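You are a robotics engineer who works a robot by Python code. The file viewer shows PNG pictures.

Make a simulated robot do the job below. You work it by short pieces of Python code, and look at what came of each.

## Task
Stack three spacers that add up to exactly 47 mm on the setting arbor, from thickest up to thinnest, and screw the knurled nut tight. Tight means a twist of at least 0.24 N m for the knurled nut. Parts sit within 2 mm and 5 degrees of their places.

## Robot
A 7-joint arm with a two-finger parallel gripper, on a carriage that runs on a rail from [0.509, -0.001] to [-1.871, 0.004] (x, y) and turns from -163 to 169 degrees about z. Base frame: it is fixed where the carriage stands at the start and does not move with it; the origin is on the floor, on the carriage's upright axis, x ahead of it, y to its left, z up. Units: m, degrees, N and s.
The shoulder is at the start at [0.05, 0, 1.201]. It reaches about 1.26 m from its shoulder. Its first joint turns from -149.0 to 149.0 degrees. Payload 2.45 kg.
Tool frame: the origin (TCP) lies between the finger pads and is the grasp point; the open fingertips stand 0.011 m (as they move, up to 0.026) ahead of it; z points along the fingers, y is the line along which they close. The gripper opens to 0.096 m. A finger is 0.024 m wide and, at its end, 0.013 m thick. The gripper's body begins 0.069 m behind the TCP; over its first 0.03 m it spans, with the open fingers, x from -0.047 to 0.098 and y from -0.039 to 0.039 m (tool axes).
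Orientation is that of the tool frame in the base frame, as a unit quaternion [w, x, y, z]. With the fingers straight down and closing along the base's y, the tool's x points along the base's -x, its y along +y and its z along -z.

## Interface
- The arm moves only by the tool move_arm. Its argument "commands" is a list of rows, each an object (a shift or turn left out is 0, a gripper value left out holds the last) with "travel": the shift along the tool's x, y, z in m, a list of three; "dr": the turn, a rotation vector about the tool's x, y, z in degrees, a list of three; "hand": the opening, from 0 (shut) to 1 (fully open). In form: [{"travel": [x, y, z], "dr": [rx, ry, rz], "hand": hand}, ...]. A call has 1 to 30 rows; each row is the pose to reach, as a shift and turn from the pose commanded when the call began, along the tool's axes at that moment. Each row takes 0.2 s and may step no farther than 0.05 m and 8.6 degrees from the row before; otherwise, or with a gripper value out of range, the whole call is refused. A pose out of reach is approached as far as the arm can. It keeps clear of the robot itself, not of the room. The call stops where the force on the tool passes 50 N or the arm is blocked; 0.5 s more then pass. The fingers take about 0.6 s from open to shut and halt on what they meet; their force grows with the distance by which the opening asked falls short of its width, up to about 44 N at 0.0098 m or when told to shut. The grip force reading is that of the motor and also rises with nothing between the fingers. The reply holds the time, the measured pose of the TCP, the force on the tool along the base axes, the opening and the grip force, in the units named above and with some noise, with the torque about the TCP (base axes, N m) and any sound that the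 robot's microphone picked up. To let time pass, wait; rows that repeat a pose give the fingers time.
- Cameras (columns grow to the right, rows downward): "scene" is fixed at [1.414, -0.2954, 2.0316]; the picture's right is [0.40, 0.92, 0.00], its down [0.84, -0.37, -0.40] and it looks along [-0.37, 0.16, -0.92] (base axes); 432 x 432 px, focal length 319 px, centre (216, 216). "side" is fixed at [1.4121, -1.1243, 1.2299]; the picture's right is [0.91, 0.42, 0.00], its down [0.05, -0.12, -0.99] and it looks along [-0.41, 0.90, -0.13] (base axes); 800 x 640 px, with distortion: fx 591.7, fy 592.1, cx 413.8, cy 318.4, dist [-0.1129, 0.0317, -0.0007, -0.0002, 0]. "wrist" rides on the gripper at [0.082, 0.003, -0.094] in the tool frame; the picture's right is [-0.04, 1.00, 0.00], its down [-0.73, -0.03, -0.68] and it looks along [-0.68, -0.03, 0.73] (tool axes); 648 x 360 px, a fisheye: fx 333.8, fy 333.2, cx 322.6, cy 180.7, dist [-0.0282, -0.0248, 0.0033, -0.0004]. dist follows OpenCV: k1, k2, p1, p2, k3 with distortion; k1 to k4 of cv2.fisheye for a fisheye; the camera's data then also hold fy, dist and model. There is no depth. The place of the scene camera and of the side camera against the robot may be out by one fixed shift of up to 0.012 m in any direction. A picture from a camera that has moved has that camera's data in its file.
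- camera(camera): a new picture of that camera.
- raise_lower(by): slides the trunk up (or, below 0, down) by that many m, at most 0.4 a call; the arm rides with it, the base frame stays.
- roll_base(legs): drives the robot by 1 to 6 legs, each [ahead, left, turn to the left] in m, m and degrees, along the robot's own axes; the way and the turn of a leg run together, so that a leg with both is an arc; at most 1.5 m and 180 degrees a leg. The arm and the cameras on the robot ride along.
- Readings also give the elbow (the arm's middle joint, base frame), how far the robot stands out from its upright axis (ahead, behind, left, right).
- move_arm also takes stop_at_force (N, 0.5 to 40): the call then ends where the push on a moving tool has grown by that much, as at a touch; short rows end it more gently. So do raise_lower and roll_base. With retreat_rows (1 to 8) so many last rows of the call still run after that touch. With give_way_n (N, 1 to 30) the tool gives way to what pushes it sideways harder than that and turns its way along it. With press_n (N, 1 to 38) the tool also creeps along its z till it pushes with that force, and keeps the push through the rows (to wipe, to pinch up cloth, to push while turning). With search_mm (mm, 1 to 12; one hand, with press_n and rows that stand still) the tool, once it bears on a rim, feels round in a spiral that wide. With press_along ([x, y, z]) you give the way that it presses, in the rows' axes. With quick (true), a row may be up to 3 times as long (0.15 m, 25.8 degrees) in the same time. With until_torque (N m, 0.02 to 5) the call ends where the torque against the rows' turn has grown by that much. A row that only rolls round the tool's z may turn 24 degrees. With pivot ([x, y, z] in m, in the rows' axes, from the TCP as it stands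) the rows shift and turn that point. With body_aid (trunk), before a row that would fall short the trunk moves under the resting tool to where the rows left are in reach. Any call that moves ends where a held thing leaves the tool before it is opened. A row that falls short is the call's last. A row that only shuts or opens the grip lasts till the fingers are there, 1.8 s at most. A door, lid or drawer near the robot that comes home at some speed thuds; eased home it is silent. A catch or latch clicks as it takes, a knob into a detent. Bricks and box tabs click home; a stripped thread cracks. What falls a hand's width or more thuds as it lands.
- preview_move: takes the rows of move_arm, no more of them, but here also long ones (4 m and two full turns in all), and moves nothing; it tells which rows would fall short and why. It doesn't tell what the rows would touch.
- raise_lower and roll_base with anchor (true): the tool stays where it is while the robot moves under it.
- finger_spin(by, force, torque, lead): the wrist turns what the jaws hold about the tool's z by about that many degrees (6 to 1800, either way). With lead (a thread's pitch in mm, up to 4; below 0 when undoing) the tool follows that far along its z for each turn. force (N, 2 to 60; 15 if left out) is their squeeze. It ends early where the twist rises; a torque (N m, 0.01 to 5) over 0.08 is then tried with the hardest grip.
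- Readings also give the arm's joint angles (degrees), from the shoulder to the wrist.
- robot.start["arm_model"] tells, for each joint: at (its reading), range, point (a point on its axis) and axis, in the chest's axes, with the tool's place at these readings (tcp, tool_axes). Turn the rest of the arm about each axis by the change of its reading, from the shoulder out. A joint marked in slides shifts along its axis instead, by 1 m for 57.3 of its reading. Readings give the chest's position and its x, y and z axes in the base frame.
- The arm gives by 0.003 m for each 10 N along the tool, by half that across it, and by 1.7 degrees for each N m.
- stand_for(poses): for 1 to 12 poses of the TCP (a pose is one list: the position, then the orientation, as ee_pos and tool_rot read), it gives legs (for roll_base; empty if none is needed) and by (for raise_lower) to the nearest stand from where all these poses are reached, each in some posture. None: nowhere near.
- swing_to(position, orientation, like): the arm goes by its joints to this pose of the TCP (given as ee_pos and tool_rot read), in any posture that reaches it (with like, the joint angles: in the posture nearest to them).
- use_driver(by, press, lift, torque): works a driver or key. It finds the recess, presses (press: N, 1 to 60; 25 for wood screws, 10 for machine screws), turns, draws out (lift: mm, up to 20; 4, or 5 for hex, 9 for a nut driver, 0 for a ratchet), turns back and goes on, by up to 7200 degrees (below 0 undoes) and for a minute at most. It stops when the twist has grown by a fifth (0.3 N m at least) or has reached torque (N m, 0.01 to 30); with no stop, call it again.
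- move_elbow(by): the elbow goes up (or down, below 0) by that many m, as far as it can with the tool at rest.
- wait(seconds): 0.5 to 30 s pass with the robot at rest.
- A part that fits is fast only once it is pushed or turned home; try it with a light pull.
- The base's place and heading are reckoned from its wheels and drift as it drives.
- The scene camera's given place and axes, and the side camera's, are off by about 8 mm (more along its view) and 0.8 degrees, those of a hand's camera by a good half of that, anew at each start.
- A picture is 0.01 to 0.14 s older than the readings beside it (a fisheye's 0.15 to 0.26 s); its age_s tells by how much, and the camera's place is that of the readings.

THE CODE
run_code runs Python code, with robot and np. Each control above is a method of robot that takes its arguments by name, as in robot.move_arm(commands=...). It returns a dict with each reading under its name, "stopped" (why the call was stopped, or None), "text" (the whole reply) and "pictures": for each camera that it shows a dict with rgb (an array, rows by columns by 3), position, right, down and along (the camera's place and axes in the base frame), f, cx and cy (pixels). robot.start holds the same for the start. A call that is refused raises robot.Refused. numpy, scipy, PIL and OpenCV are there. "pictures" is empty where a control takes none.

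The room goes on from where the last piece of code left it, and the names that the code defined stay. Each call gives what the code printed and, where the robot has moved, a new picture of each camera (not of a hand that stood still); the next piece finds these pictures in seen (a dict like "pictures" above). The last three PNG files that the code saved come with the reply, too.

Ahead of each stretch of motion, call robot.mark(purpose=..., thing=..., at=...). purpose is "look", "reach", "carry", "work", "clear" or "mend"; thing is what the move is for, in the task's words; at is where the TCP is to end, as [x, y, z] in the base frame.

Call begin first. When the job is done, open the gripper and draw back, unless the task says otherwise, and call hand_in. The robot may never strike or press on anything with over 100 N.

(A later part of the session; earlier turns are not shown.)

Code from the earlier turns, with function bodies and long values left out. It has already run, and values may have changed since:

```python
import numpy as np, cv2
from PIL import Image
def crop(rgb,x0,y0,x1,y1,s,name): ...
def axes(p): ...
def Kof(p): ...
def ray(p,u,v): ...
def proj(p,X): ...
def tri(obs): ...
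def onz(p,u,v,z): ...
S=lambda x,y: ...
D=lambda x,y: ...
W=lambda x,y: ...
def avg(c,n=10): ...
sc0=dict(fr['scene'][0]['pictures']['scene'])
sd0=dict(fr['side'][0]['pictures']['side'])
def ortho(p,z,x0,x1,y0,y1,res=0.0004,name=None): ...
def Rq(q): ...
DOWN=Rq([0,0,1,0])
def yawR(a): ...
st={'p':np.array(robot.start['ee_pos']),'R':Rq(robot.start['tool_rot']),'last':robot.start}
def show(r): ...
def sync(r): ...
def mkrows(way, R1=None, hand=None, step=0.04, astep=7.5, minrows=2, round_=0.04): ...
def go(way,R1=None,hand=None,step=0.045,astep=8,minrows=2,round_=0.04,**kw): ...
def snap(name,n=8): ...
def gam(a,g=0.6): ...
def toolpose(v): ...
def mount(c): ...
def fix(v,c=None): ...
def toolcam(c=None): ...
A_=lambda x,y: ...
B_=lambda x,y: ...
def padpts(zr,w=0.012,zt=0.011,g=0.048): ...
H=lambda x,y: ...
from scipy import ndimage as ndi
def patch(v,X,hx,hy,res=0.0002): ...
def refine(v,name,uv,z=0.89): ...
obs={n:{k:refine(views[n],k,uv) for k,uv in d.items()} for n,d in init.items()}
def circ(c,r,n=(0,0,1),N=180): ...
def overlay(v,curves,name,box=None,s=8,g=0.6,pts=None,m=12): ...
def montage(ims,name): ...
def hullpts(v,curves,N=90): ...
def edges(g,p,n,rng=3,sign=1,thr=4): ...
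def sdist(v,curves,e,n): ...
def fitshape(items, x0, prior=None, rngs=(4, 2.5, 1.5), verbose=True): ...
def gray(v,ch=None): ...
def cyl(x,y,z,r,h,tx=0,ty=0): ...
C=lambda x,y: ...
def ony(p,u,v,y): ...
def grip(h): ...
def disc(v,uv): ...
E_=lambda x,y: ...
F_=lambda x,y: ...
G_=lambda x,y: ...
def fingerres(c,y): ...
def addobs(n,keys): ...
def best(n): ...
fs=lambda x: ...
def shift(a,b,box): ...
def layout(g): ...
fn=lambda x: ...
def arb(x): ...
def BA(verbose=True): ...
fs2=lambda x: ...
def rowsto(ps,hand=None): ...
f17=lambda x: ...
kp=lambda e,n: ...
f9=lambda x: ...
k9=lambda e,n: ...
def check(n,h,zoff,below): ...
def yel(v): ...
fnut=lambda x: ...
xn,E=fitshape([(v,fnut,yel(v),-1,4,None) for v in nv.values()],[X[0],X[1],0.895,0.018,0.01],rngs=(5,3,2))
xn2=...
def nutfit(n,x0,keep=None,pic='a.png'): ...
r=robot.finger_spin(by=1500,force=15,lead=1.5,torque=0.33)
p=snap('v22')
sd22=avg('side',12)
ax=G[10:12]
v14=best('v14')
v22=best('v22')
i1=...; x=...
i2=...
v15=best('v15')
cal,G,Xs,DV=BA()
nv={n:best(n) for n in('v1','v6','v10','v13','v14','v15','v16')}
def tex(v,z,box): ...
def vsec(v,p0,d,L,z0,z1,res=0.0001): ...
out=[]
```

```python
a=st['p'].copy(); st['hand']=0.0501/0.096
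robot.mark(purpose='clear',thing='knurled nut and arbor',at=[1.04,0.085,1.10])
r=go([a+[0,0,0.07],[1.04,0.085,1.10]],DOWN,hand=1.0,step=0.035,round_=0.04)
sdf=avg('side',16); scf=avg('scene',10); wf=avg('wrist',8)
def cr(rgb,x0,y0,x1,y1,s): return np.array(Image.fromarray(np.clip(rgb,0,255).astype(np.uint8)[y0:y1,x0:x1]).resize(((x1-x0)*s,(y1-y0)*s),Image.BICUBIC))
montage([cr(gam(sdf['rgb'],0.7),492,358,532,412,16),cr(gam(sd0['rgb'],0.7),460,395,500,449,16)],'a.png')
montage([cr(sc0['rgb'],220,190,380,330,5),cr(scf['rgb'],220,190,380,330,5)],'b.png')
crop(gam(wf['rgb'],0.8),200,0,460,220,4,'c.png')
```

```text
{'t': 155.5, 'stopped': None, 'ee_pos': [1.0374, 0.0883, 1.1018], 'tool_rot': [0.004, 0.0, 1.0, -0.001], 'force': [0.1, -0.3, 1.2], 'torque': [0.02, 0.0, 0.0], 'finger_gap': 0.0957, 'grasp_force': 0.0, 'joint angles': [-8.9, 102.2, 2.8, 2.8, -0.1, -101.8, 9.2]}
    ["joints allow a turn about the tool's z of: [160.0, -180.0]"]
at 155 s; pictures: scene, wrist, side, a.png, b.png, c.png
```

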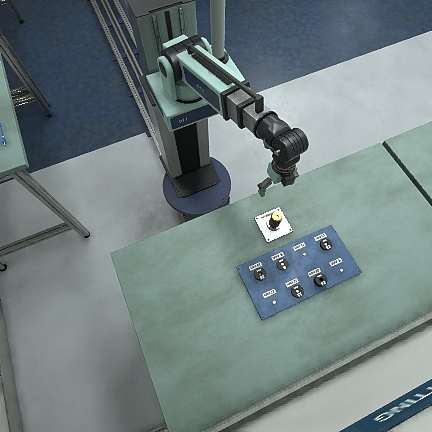

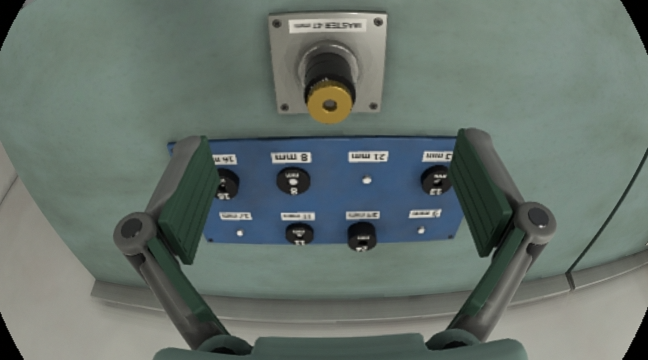

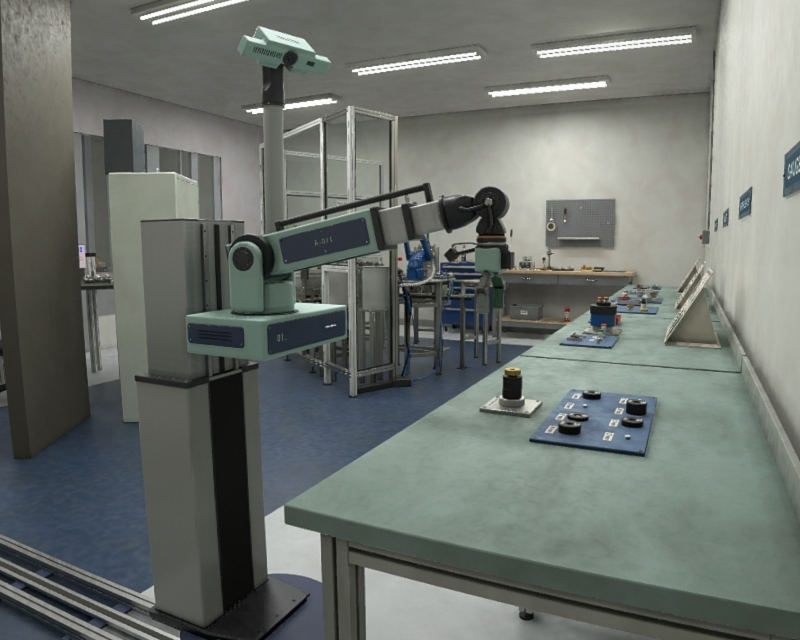

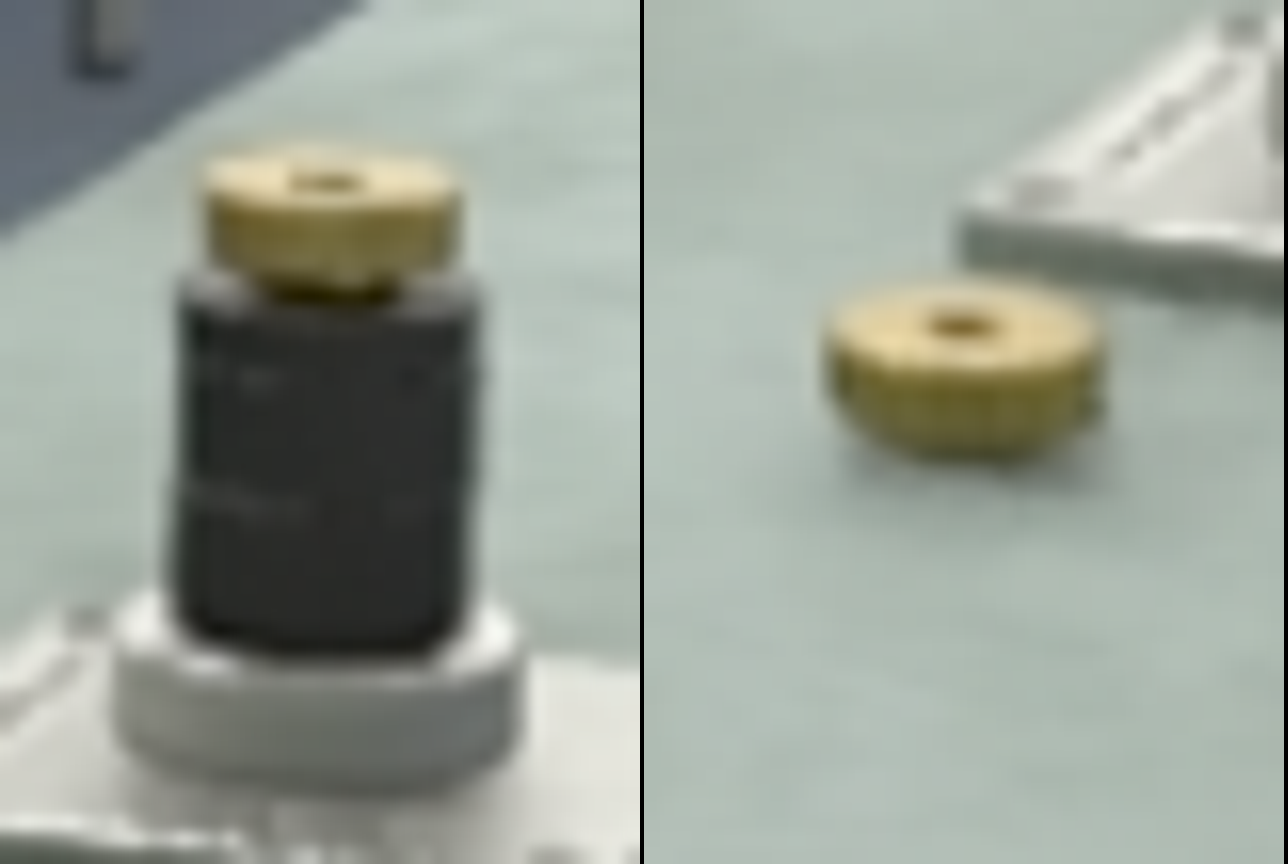

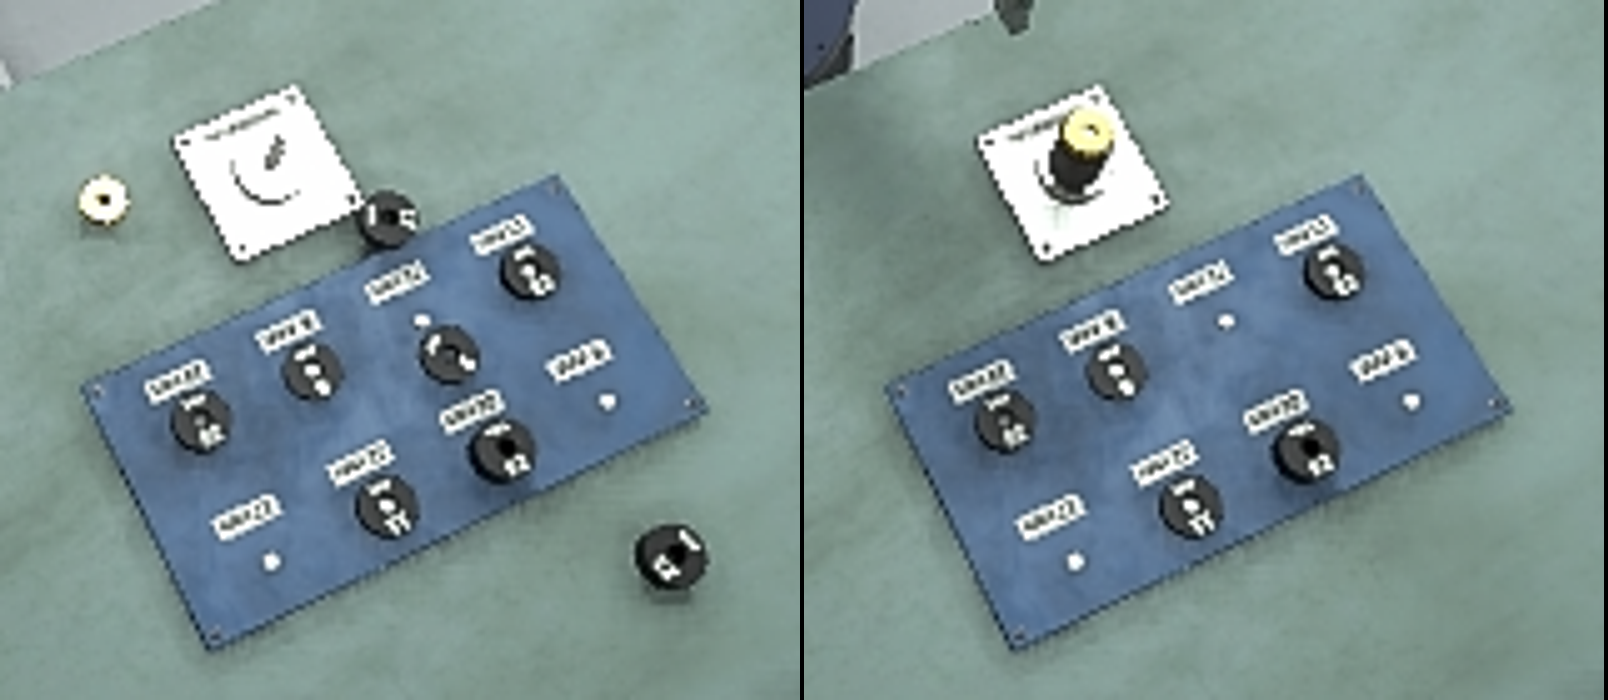

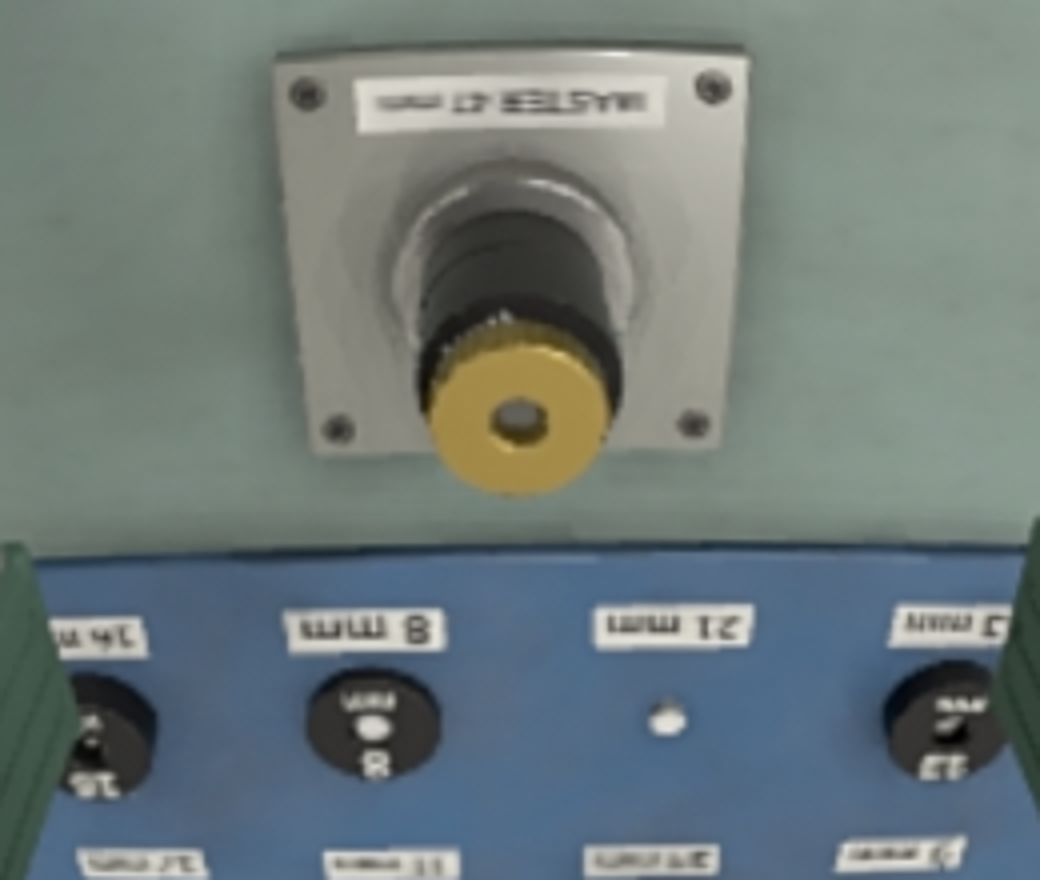

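Request:
hand_in()

```text
Handed in.
```

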